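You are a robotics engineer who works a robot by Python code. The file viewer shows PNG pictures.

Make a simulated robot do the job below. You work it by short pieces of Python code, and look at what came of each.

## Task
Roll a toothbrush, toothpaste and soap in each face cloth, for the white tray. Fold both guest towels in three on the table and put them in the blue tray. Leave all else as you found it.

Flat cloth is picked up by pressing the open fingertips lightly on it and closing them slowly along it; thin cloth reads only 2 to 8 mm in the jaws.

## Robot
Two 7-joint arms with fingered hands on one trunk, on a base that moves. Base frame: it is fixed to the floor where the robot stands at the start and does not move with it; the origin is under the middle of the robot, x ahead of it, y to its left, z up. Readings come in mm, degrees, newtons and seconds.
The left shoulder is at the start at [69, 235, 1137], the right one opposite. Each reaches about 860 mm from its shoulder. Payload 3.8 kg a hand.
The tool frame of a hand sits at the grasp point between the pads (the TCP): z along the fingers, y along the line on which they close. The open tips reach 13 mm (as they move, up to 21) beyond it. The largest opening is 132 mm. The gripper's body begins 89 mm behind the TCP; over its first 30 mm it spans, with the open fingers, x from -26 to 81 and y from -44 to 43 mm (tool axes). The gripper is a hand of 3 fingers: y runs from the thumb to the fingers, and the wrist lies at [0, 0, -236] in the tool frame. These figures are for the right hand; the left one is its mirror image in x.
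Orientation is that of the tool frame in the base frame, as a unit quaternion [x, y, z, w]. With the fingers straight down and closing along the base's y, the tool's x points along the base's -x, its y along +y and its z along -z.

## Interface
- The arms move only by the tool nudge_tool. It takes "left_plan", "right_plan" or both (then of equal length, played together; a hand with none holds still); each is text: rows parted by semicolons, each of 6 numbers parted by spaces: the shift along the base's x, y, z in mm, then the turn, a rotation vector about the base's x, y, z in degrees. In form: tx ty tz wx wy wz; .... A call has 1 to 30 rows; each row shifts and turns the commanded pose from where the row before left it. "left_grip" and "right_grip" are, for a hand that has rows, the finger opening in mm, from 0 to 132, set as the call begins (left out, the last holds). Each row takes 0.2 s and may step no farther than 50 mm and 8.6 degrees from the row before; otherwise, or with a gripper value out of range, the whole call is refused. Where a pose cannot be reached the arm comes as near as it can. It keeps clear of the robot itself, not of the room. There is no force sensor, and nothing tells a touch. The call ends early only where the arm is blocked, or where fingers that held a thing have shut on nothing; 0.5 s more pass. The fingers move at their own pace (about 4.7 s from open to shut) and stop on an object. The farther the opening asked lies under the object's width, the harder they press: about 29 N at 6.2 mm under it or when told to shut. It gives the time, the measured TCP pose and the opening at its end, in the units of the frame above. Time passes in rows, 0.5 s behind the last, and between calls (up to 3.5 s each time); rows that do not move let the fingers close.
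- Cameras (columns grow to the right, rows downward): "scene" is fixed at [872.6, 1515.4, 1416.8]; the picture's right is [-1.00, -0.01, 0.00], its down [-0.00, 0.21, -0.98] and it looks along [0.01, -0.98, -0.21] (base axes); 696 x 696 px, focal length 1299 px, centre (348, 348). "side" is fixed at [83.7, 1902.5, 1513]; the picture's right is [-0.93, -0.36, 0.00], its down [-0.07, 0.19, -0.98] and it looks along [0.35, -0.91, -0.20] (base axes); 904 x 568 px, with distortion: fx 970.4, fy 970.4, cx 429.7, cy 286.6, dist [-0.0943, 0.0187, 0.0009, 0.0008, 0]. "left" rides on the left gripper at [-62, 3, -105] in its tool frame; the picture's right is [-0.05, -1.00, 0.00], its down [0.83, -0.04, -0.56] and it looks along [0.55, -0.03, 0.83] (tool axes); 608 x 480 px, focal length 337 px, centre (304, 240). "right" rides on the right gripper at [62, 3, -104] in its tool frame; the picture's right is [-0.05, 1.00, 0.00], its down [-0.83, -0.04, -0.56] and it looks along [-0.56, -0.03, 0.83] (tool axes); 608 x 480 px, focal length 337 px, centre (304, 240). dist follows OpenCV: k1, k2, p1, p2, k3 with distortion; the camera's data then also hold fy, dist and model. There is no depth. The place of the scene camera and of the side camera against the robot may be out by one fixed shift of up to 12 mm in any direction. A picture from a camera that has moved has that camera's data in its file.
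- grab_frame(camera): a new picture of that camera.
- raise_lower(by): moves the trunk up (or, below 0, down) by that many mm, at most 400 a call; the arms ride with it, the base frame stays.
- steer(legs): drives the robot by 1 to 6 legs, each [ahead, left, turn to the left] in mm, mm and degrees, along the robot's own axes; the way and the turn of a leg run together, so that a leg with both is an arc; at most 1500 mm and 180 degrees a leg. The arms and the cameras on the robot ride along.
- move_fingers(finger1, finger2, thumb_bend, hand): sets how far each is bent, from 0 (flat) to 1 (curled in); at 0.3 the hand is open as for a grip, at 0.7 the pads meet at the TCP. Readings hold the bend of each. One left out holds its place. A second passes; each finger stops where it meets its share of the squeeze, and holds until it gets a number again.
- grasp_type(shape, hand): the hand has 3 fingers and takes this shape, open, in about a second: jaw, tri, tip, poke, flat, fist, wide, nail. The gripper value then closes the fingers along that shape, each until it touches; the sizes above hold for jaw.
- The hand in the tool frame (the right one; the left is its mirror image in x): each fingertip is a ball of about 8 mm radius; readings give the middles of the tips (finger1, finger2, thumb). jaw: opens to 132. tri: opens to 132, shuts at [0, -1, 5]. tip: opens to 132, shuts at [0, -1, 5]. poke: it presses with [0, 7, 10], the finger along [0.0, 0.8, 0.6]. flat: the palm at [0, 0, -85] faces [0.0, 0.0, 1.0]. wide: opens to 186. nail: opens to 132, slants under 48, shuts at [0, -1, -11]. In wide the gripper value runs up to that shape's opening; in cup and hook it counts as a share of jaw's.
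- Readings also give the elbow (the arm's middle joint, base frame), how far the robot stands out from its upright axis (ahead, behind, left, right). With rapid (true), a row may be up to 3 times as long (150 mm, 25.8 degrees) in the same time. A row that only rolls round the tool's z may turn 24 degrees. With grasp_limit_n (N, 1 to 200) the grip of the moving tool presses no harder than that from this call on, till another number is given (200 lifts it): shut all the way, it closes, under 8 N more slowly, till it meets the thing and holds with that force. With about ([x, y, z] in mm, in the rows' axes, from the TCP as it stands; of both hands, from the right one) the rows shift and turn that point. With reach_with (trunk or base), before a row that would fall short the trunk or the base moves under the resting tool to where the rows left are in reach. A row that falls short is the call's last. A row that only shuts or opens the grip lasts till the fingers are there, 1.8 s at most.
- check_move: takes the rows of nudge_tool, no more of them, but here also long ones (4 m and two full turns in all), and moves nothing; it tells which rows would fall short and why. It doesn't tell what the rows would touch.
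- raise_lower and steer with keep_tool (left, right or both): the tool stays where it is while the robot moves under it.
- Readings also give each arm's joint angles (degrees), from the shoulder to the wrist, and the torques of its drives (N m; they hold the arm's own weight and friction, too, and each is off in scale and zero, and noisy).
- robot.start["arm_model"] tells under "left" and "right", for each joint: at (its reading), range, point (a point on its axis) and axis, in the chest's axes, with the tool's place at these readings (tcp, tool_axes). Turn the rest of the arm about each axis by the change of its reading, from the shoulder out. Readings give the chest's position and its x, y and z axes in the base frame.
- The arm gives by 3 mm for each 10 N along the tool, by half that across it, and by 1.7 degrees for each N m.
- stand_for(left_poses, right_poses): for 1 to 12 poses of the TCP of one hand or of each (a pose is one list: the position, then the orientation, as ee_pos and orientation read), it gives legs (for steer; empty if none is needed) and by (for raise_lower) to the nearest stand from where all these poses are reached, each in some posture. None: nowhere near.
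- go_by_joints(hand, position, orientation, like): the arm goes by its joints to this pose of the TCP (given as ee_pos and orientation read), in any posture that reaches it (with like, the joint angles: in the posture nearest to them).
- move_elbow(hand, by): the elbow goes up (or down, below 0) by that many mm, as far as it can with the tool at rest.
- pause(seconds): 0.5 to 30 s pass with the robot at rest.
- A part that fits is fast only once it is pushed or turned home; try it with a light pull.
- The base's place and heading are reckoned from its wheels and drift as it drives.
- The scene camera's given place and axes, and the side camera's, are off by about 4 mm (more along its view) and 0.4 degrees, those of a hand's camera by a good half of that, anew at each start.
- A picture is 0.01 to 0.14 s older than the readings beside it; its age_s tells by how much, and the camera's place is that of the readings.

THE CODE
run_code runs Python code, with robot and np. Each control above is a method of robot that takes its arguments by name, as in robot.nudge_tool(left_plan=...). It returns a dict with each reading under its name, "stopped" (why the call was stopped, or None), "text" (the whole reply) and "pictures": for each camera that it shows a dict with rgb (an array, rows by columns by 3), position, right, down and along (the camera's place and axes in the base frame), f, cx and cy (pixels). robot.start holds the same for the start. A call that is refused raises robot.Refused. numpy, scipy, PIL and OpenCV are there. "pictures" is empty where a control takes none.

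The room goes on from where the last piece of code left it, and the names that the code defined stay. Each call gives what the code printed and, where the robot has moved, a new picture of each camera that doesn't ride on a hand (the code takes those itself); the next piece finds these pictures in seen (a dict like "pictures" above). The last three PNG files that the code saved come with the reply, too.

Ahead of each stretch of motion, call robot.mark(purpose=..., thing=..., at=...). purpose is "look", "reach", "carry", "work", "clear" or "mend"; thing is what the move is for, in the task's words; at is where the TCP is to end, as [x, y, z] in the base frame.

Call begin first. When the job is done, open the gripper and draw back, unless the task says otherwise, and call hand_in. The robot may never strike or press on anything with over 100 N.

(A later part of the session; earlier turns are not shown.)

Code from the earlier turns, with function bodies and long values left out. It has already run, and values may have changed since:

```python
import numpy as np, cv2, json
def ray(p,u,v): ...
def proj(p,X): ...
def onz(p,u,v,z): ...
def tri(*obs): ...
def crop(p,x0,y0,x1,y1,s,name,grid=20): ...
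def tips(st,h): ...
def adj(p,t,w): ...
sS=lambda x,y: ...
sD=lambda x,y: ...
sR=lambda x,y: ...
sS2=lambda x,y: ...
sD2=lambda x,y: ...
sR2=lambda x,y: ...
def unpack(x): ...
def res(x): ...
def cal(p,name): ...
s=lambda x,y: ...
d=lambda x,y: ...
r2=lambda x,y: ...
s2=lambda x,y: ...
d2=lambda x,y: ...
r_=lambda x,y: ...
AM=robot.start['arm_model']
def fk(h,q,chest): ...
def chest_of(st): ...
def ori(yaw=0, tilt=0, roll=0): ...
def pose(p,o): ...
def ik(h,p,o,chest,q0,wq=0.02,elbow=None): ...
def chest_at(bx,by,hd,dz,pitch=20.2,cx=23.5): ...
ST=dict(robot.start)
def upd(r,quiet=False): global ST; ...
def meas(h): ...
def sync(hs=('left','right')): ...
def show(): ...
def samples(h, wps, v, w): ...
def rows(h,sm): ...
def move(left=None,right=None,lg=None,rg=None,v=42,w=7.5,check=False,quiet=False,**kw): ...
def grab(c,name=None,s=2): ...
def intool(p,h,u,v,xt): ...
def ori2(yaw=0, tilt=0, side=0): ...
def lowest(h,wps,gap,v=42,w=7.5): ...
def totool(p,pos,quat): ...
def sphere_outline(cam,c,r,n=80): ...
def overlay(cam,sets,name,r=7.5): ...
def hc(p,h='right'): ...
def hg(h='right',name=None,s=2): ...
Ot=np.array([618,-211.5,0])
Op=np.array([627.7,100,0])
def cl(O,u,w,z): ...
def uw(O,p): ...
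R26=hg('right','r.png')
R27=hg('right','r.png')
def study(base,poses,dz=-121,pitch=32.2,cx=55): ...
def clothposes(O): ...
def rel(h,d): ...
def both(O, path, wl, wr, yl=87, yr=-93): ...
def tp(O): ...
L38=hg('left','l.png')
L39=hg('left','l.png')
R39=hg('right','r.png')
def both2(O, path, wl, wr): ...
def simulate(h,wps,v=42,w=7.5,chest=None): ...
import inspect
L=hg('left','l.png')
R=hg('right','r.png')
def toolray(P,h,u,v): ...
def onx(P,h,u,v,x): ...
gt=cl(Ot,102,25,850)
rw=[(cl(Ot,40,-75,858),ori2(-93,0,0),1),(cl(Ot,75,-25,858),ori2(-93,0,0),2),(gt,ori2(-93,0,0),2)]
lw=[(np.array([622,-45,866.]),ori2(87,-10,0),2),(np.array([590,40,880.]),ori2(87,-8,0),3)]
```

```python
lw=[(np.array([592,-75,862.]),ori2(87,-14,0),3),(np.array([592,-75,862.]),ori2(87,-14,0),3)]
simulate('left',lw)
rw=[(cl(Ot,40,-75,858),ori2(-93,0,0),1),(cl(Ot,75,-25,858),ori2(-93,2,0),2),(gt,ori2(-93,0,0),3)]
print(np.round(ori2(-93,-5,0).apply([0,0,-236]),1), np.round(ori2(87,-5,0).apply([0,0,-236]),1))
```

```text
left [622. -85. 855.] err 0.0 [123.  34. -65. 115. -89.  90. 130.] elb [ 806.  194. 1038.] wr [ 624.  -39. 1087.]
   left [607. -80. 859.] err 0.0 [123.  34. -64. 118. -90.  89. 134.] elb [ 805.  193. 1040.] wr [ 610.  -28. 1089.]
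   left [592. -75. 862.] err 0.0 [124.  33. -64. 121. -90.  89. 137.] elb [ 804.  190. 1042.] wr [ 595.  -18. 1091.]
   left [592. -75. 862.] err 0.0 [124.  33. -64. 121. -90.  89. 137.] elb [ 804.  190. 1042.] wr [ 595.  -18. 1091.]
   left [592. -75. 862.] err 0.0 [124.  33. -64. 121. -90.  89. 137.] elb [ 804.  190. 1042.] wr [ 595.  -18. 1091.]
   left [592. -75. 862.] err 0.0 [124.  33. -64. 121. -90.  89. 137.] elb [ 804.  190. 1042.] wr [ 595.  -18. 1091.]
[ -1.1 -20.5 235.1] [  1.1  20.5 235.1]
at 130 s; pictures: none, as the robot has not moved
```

```python
lw=[(np.array([595,-78,856.]),ori2(87,-15,0),3),(np.array([595,-78,856.]),ori2(87,-15,0),3)]
rw=[(cl(Ot,40,-75,858),ori2(-93,-3,0),1),(cl(Ot,75,-25,856),ori2(-93,-3,0),2),(cl(Ot,102,25,848),ori2(-93,0,0),3)]
robot.mark(purpose="reach",thing="rolled face cloth",at=[float(v) for v in cl(Ot,102,25,815)])
r=move(left=lw,right=rw,rg=76)
R=hg('right','r.png');L=hg('left','l.png')
```

```text
t 131.9 stopped None base [318.3, 148.4, -24.7] chest [368.3, 127.7, 1005.3]
left [594.5 -77.8 856.3] err [-0.5  0.2  0.3] [ 0.  -0.1  0.1] gap 26.7 q [122.8, 33.5, -63.9, 121.3, -91.8, 88.3, 137.0] elb [805.8, 192.1, 1036.0]
right [ 721.3 -191.5  848.4] err [0.1 0.4 0.4] [-0.1  0.2 -0.3] gap 75.8 q [110.3, 61.3, -57.4, 104.9, 94.3, -102.7, 47.7] elb [494.0, -373.2, 1018.1]
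at 132 s; pictures: scene, side, r.png, l.png
```

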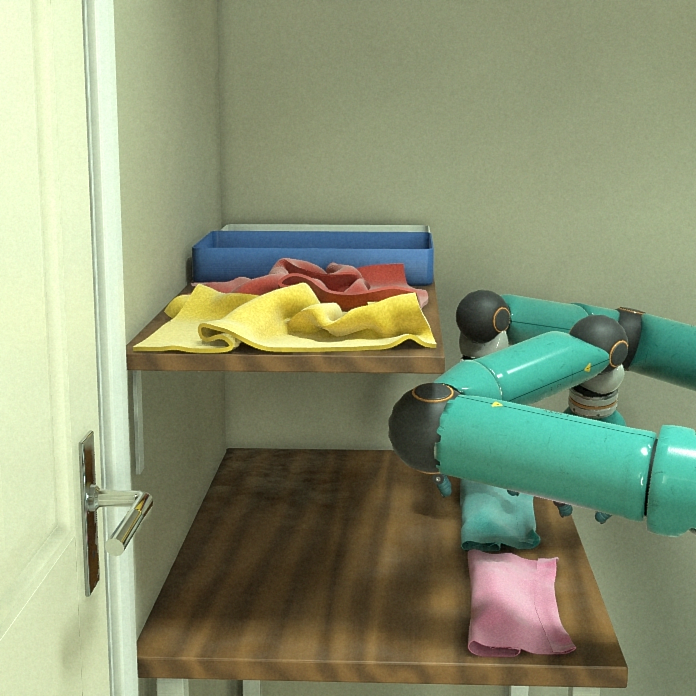

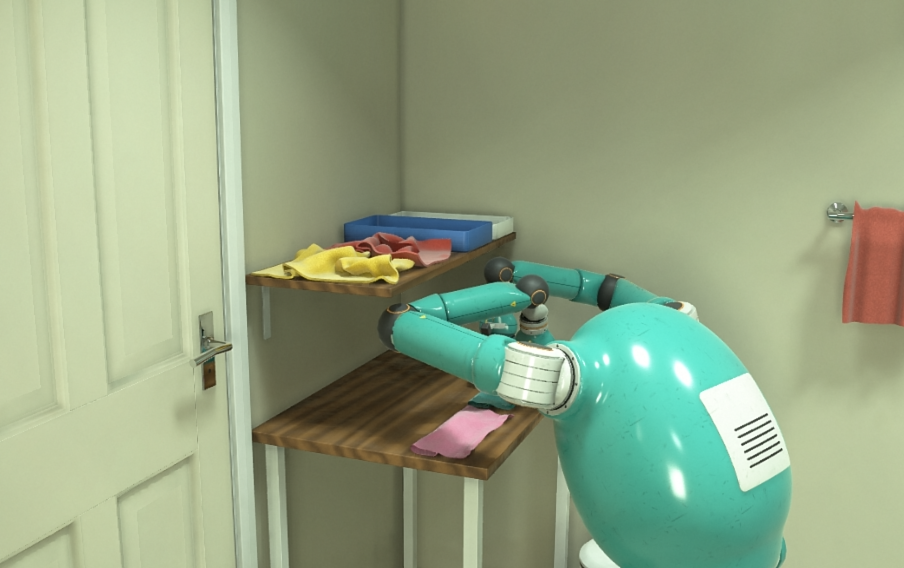

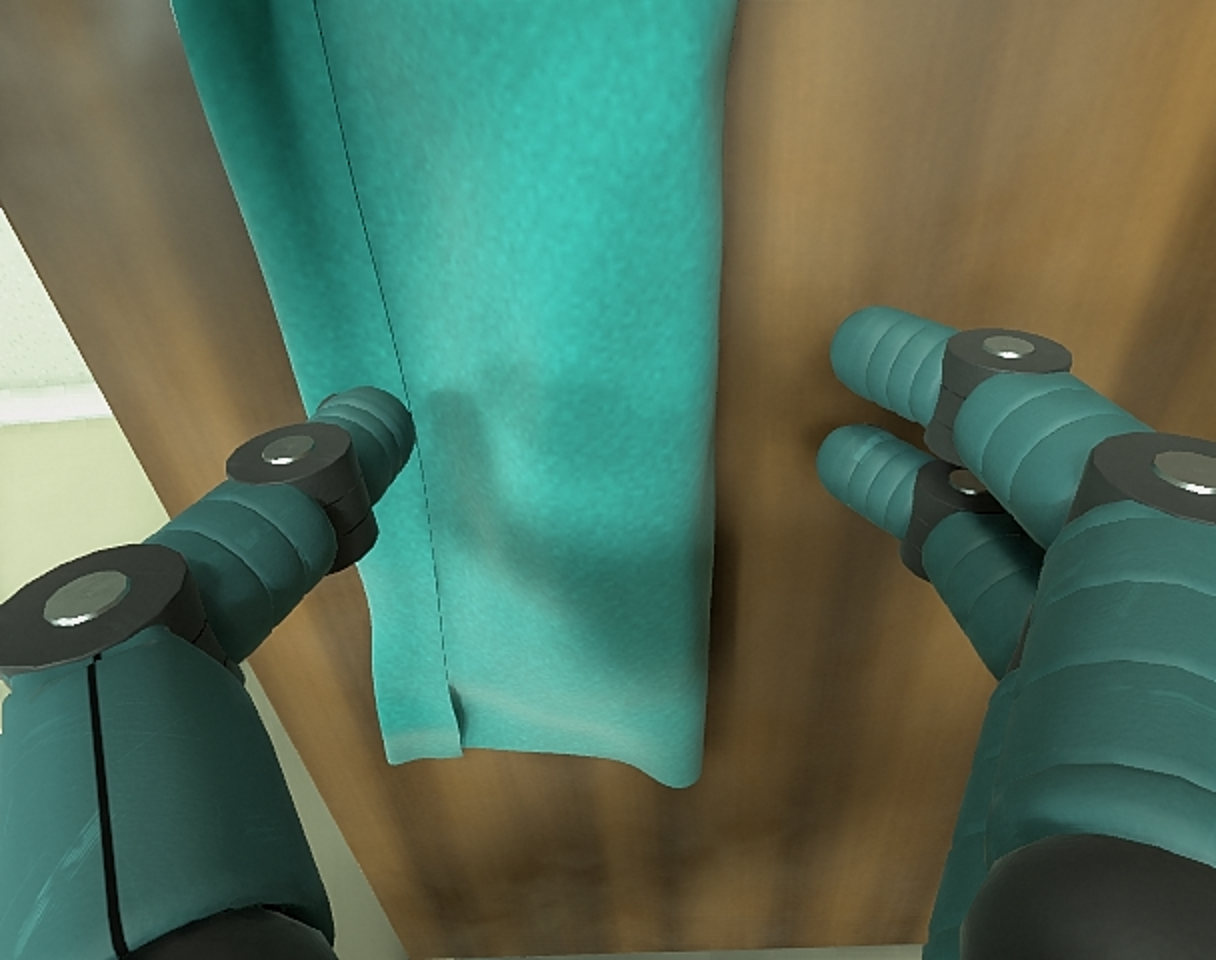

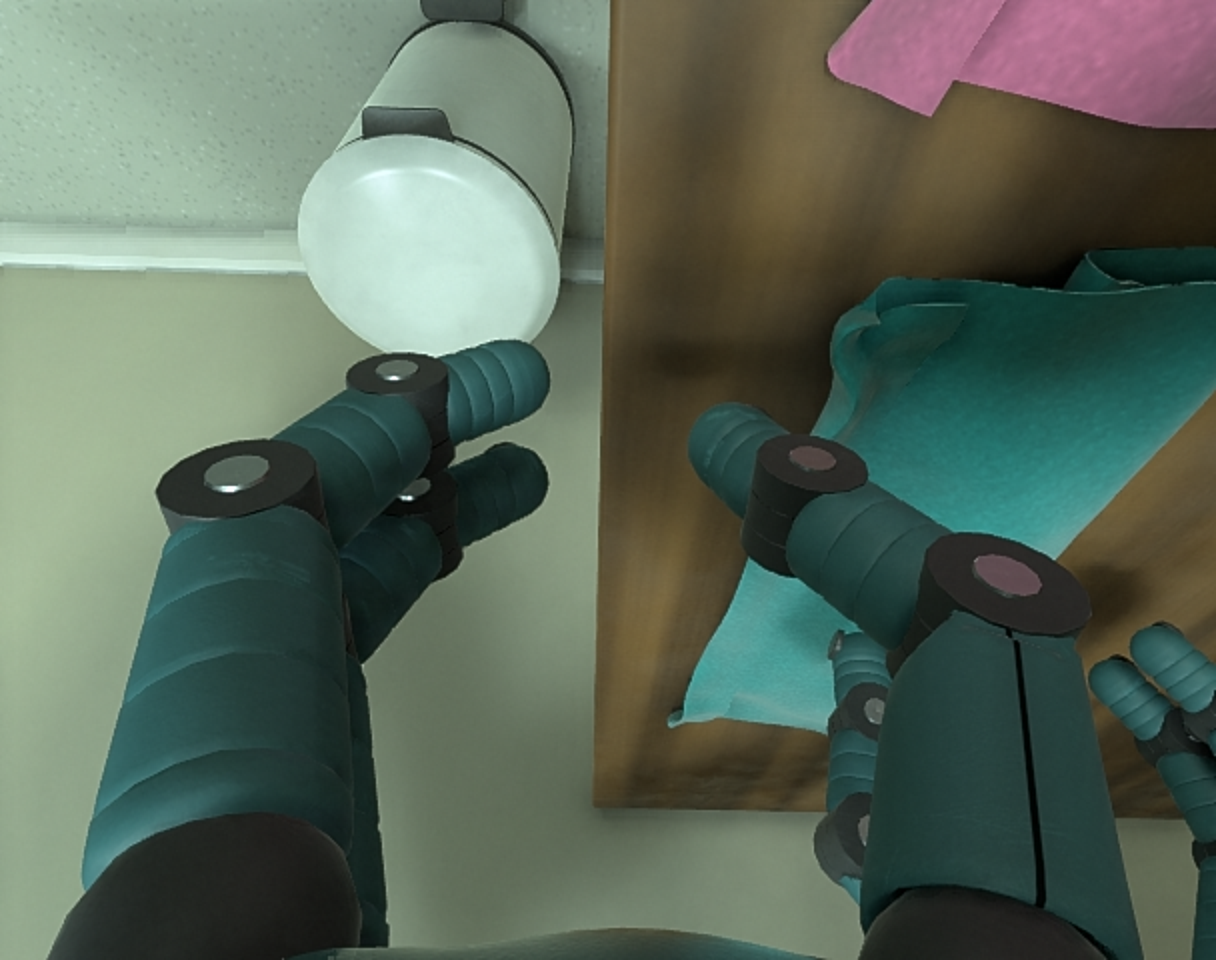

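```python
import cv2
from PIL import Image
def gridov(P,O,z,us,ws,name,s=2):
    im=cv2.resize(np.ascontiguousarray(P['rgb']),None,fx=s,fy=s,interpolation=cv2.INTER_CUBIC)
    for u in us:
        for w in ws:
            a=np.array(proj(P,cl(O,u,w,z)))*s
            if 0<a[0]<im.shape[1] and 0<a[1]<im.shape[0]:
                cv2.circle(im,(int(a[0]),int(a[1])),2,(255,0,0),-1)
                if u==us[0]: cv2.putText(im,str(w),(int(a[0])-40,int(a[1])),0,0.45,(255,255,0),1)
                if w==ws[len(ws)//2]: cv2.putText(im,str(u),(int(a[0])-10,int(a[1])-6),0,0.4,(255,255,0),1)
    Image.fromarray(im).save(name)
gridov(R,Ot,812,list(range(55,150,10)),list(range(-95,120,20)),'g1.png')
gridov(R39,Ot,810,list(range(55,150,10)),list(range(-95,120,20)),'g2.png')
gridov(L38,Ot,810,list(range(55,150,10)),list(range(-95,120,20)),'g3.png')
```

```text
at 132 s; pictures: g1.png, g2.png, g3.png
```

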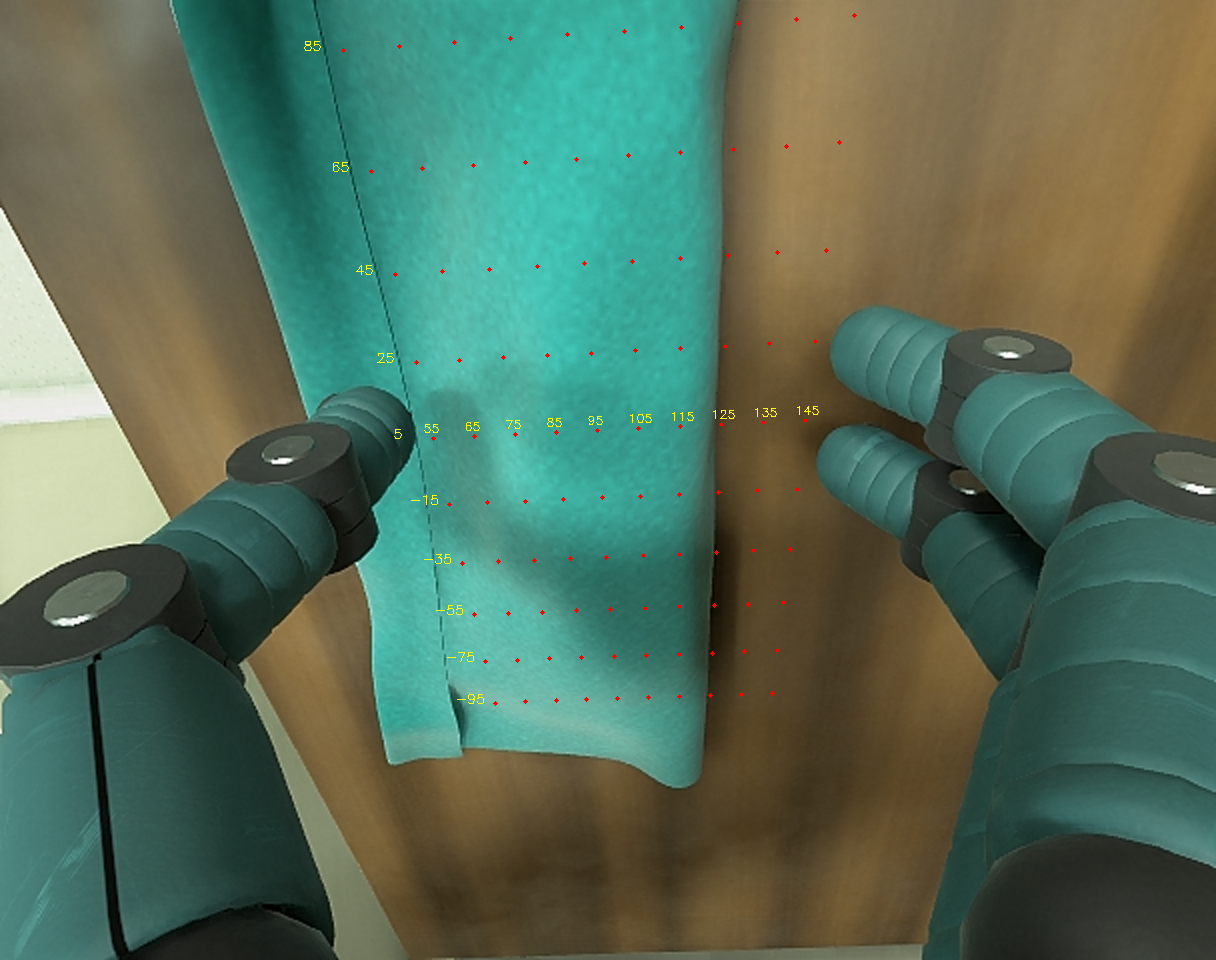

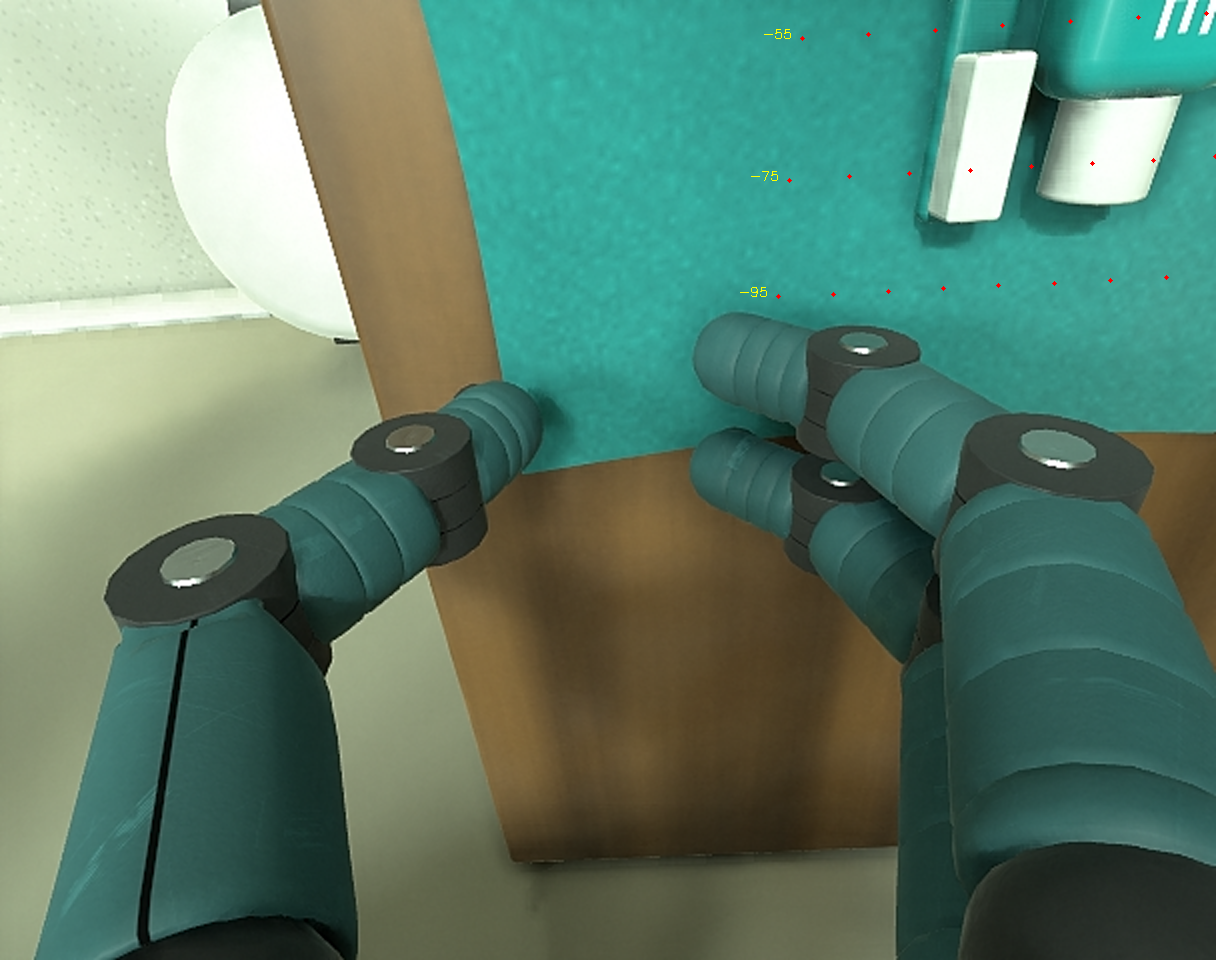

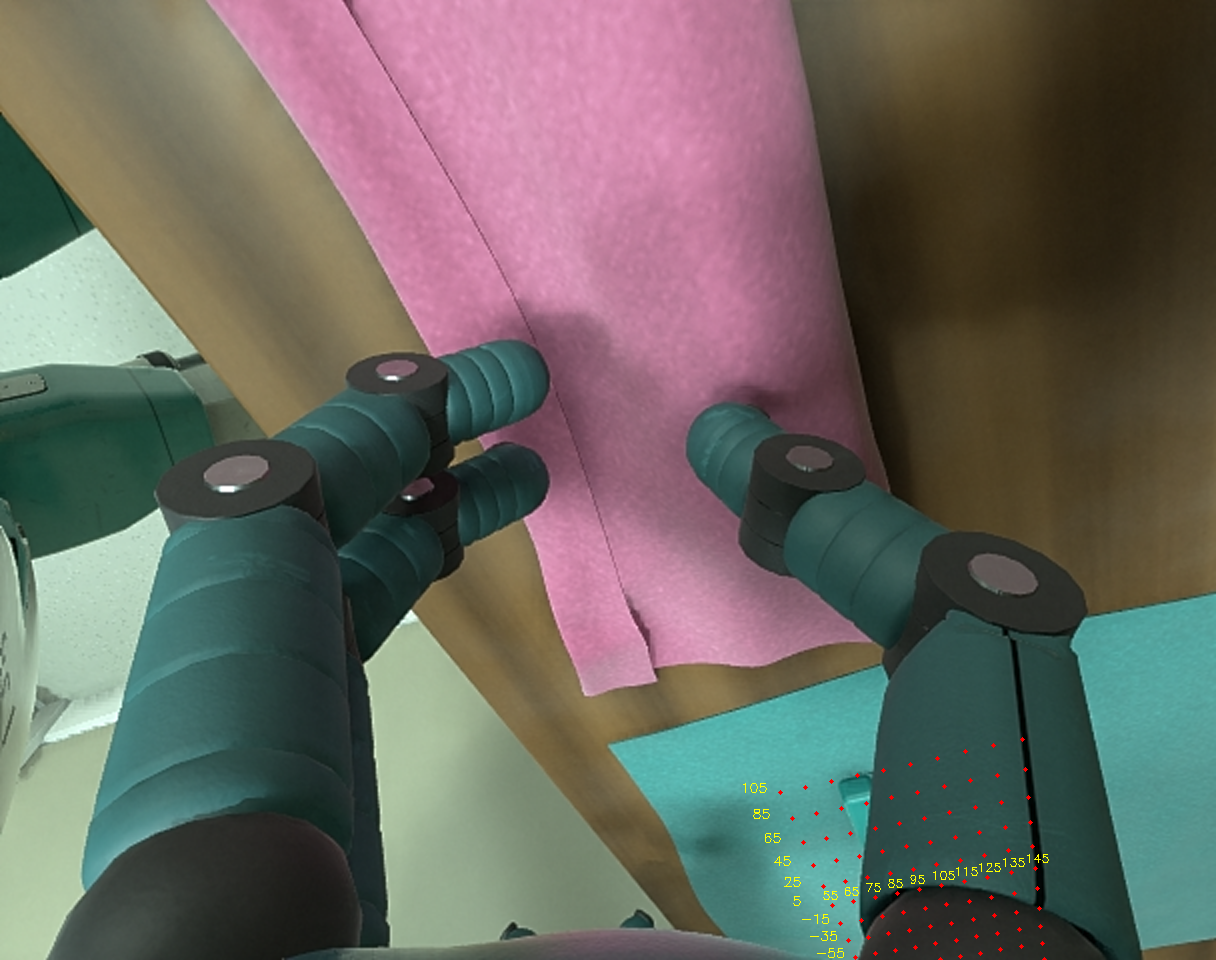

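```python
gridov(L39,Ot,810,list(range(55,150,10)),list(range(-95,120,20)),'g1.png')
gridov(R26,Ot,810,list(range(55,150,10)),list(range(-95,120,20)),'g2.png')
gridov(R27,Op,810,list(range(55,150,10)),list(range(-95,120,20)),'g3.png')
```

```text
at 132 s; pictures: g1.png, g2.png, g3.png
```

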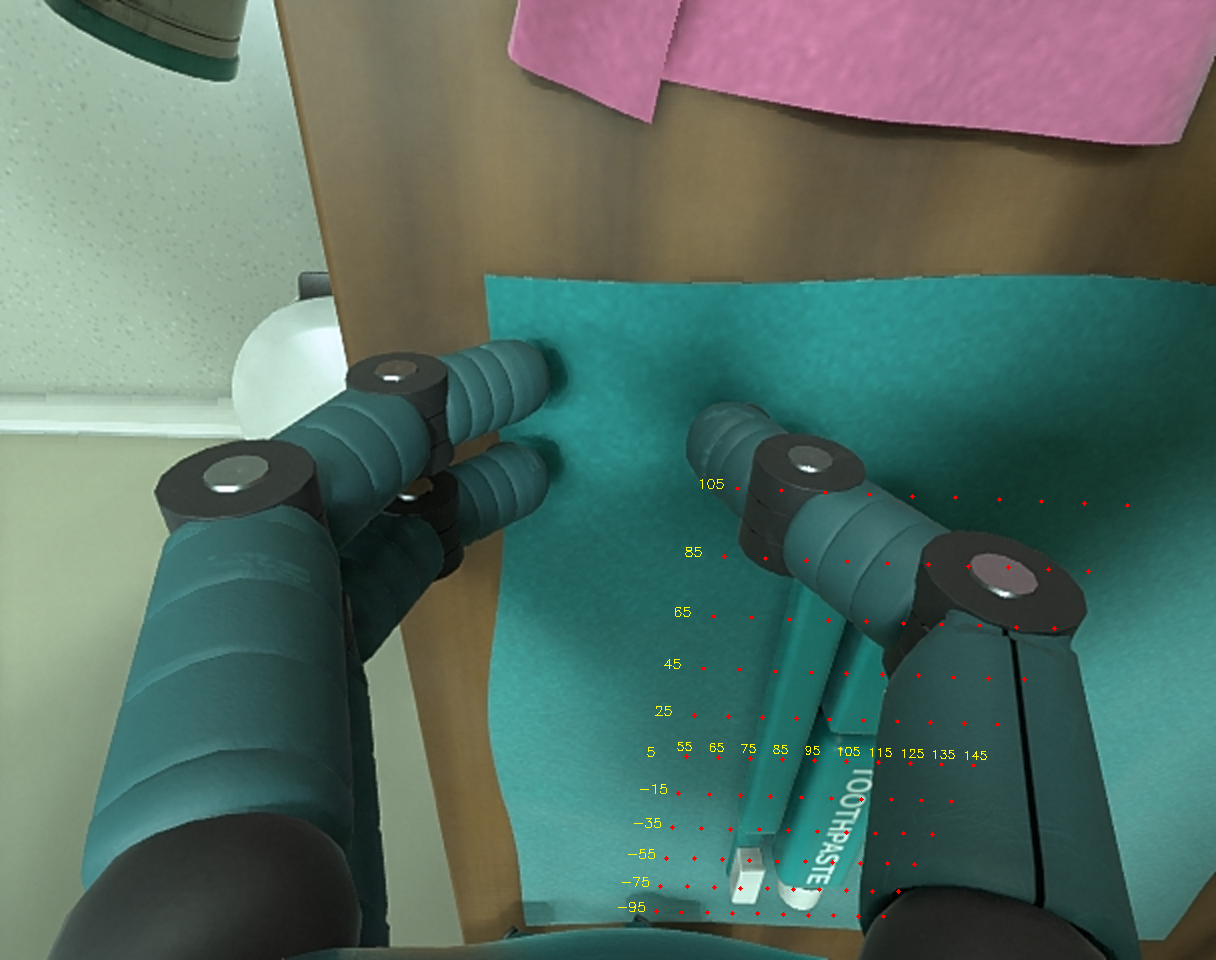

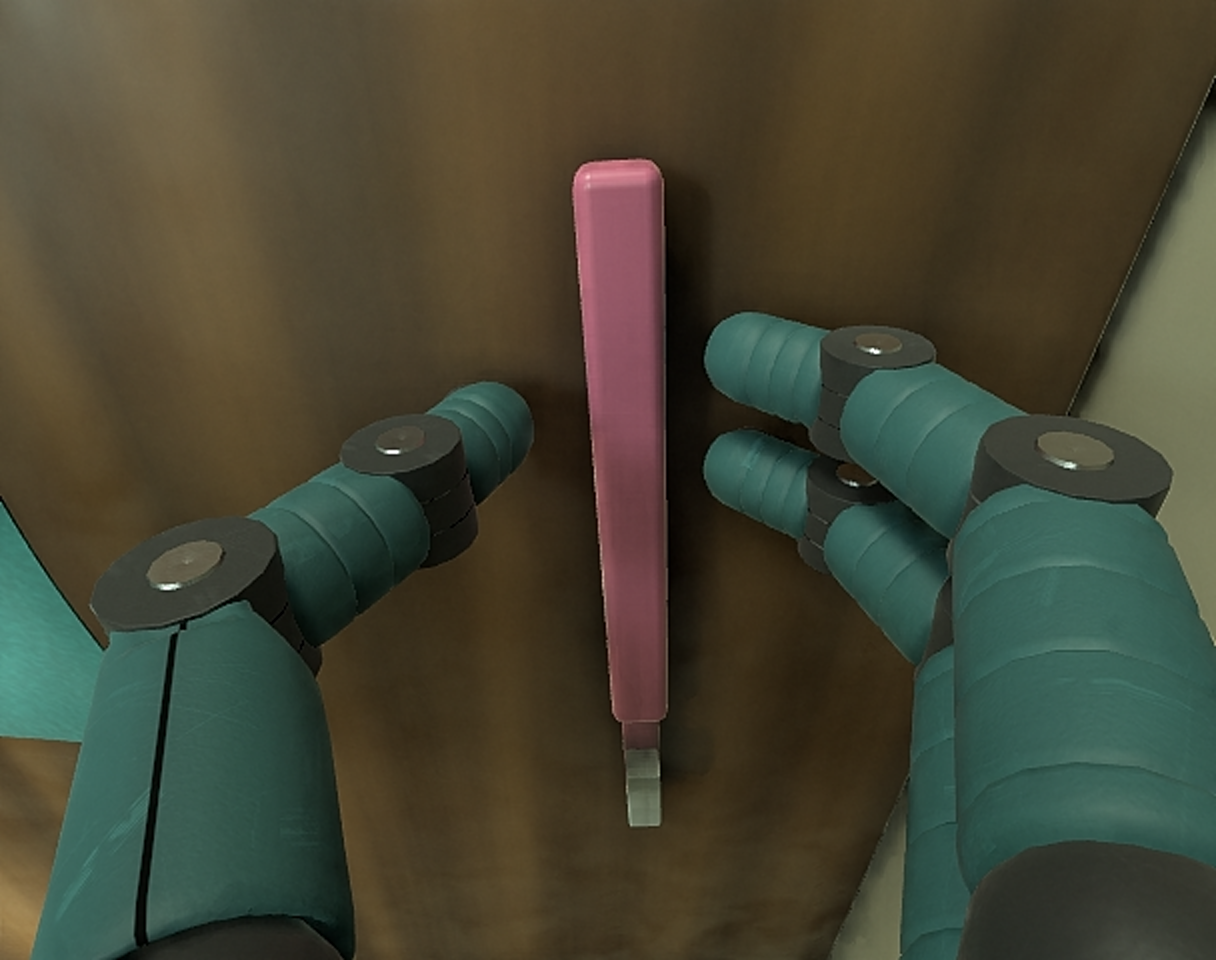

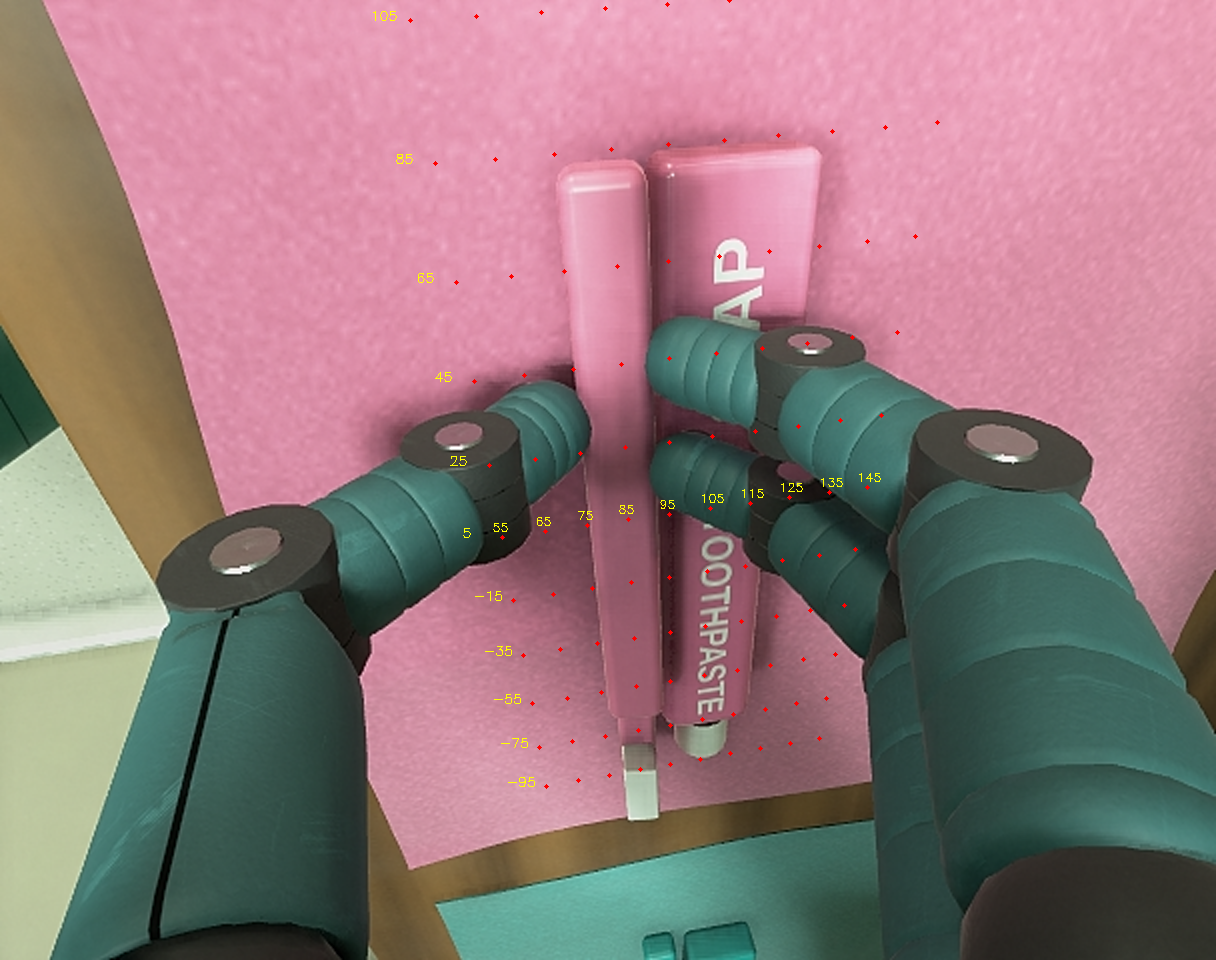

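```python
o=ori2(-93,0,0)
r=move(right=[(cl(Ot,101,25,824),o,1),(cl(Ot,101,25,815),o,2)],rg=66)
R=hg('right','r0.png')
if not r['stopped']:
    r=move(right=[(cl(Ot,101,25,814.5),o,5)],rg=0,grasp_limit_n=12)
    print(ST['right_fingertips'],ST['right_bend'])
    R=hg('right','r.png')
```

```text
t 132.8 stopped None base [318.4, 148.4, -24.7] chest [368.4, 127.7, 1005.6]
left [594.8 -77.7 856.1] err [-0.2  0.3  0.1] [0.1 0.  0.1] gap 26.7 q [122.8, 33.5, -63.9, 121.4, -91.8, 88.3, 137.0] elb [805.8, 192.1, 1036.0]
right [ 720.3 -191.6  815.3] err [0.1 0.2 0.3] [-0.1  0.1 -0.2] gap 65.6 q [107.5, 61.5, -59.8, 106.3, 91.7, -98.8, 47.7] elb [490.0, -375.8, 1006.1]
t 136.6 stopped None base [318.3, 148.4, -24.7] chest [368.2, 127.8, 1005.6]
left [594.6 -77.6 856.3] err [-0.4  0.4  0.3] [ 0.  -0.1  0.1] gap 26.7 q [122.8, 33.5, -63.9, 121.4, -91.8, 88.3, 137.0] elb [805.8, 192.1, 1036.0]
right [ 719.9 -191.3  815.5] err [-0.3  0.5  1. ] [-0.1  0.1 -0.2] gap 37.7 q [107.5, 61.5, -59.8, 106.3, 91.7, -98.9, 47.7] elb [490.0, -375.8, 1006.1]
[[11.8, 15.8, 5.7], [-12.4, 15.0, 6.5], [0.1, -39.5, 3.1]] [0.65, 0.66, 0.51]
at 137 s; pictures: scene, side, r0.png, r.png
```

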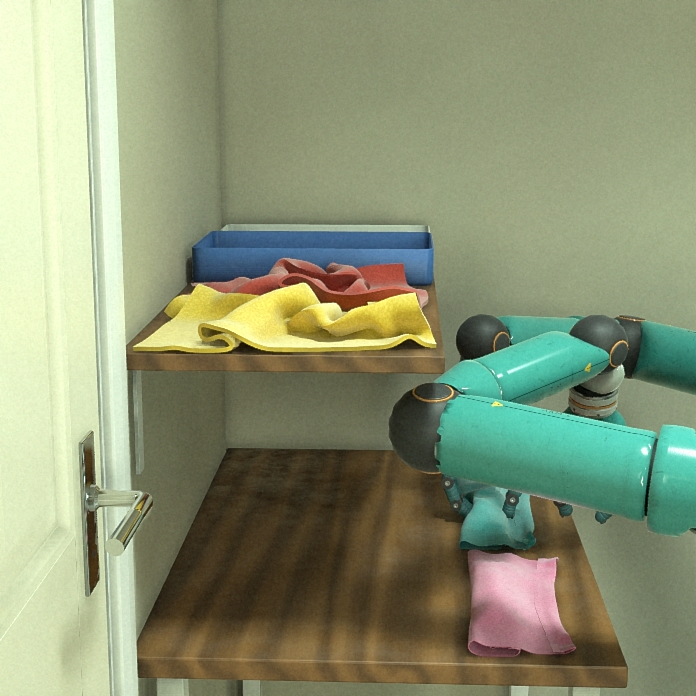

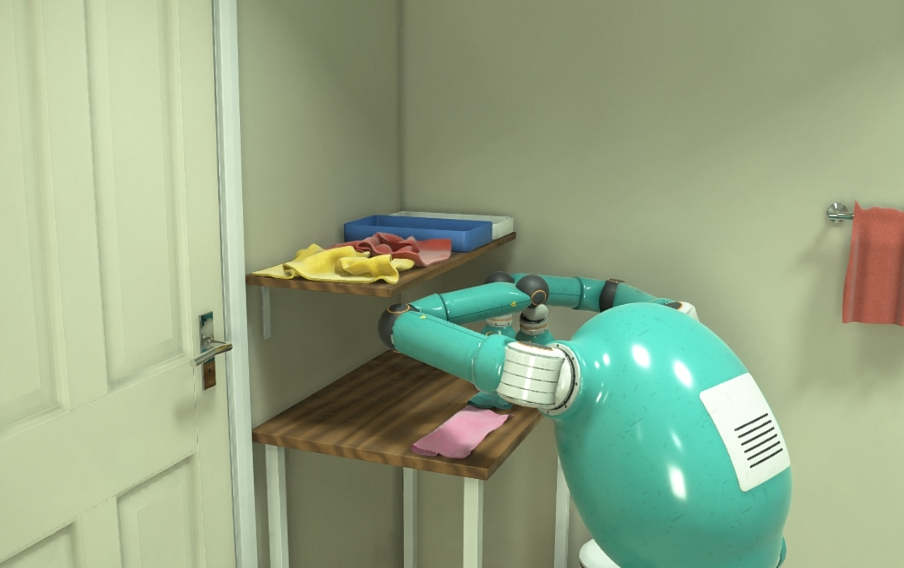

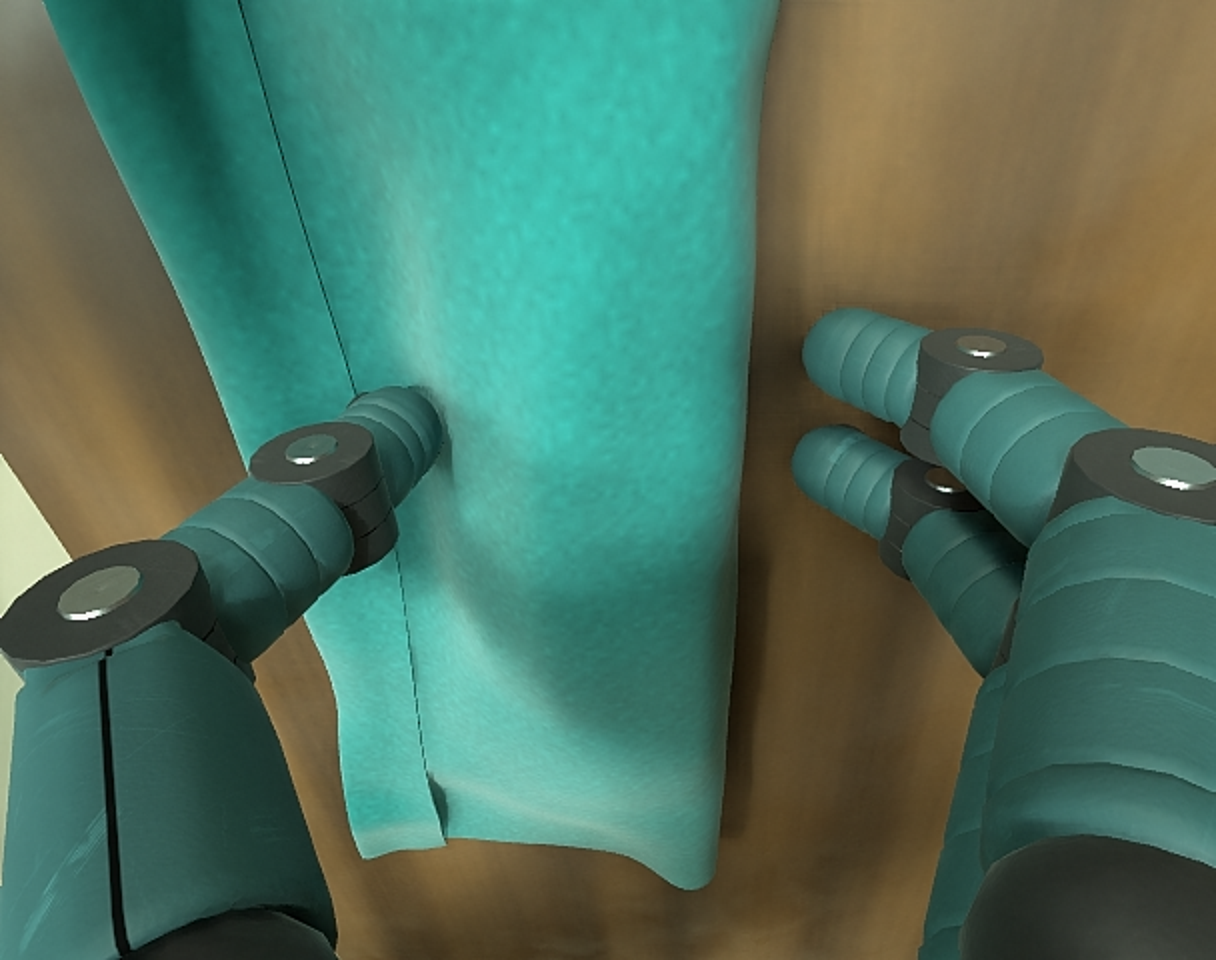

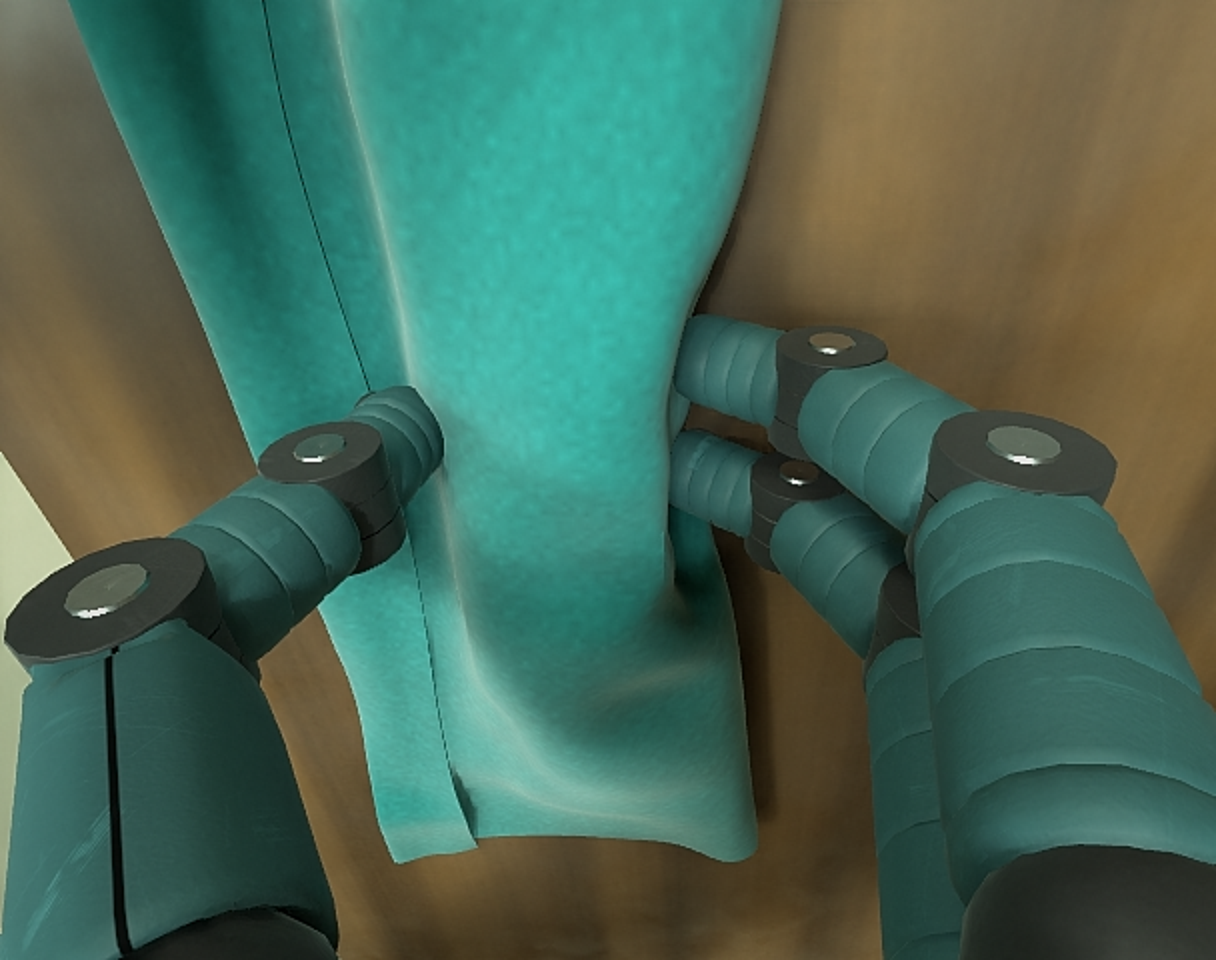

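```python
robot.mark(purpose="carry",thing="rolled face cloth",at=[915,-465,1160])
r=move(right=[(cl(Ot,101,25,822),o,1),(cl(Ot,101,25,845),o,2)])
print(ST['right_fingertips'],ST['right_bend'])
R=hg('right','r.png');L=hg('left','l.png');S=grab('scene','s0.png'); crop(S,400,430,620,600,6,'s.png',grid=1000)
```

```text
t 138.6 stopped None base [318.3, 148.4, -24.7] chest [368.3, 127.8, 1005.6]
left [594.7 -77.7 856.2] err [-0.3  0.3  0.2] [ 0.  -0.1  0.1] gap 26.7 q [122.8, 33.5, -63.9, 121.4, -91.8, 88.3, 137.0] elb [805.8, 192.1, 1036.0]
right [ 719.5 -191.3  845.8] err [-0.7  0.5  0.8] [ 0.   0.2 -0.2] gap 37.4 q [110.3, 61.8, -58.1, 105.5, 94.4, -101.8, 47.8] elb [491.9, -374.1, 1019.0]
[[11.8, 15.8, 5.7], [-12.4, 15.0, 6.5], [0.1, -39.5, 3.1]] [0.65, 0.66, 0.51]
at 139 s; pictures: scene, side, l.png, s0.png, s.png
```

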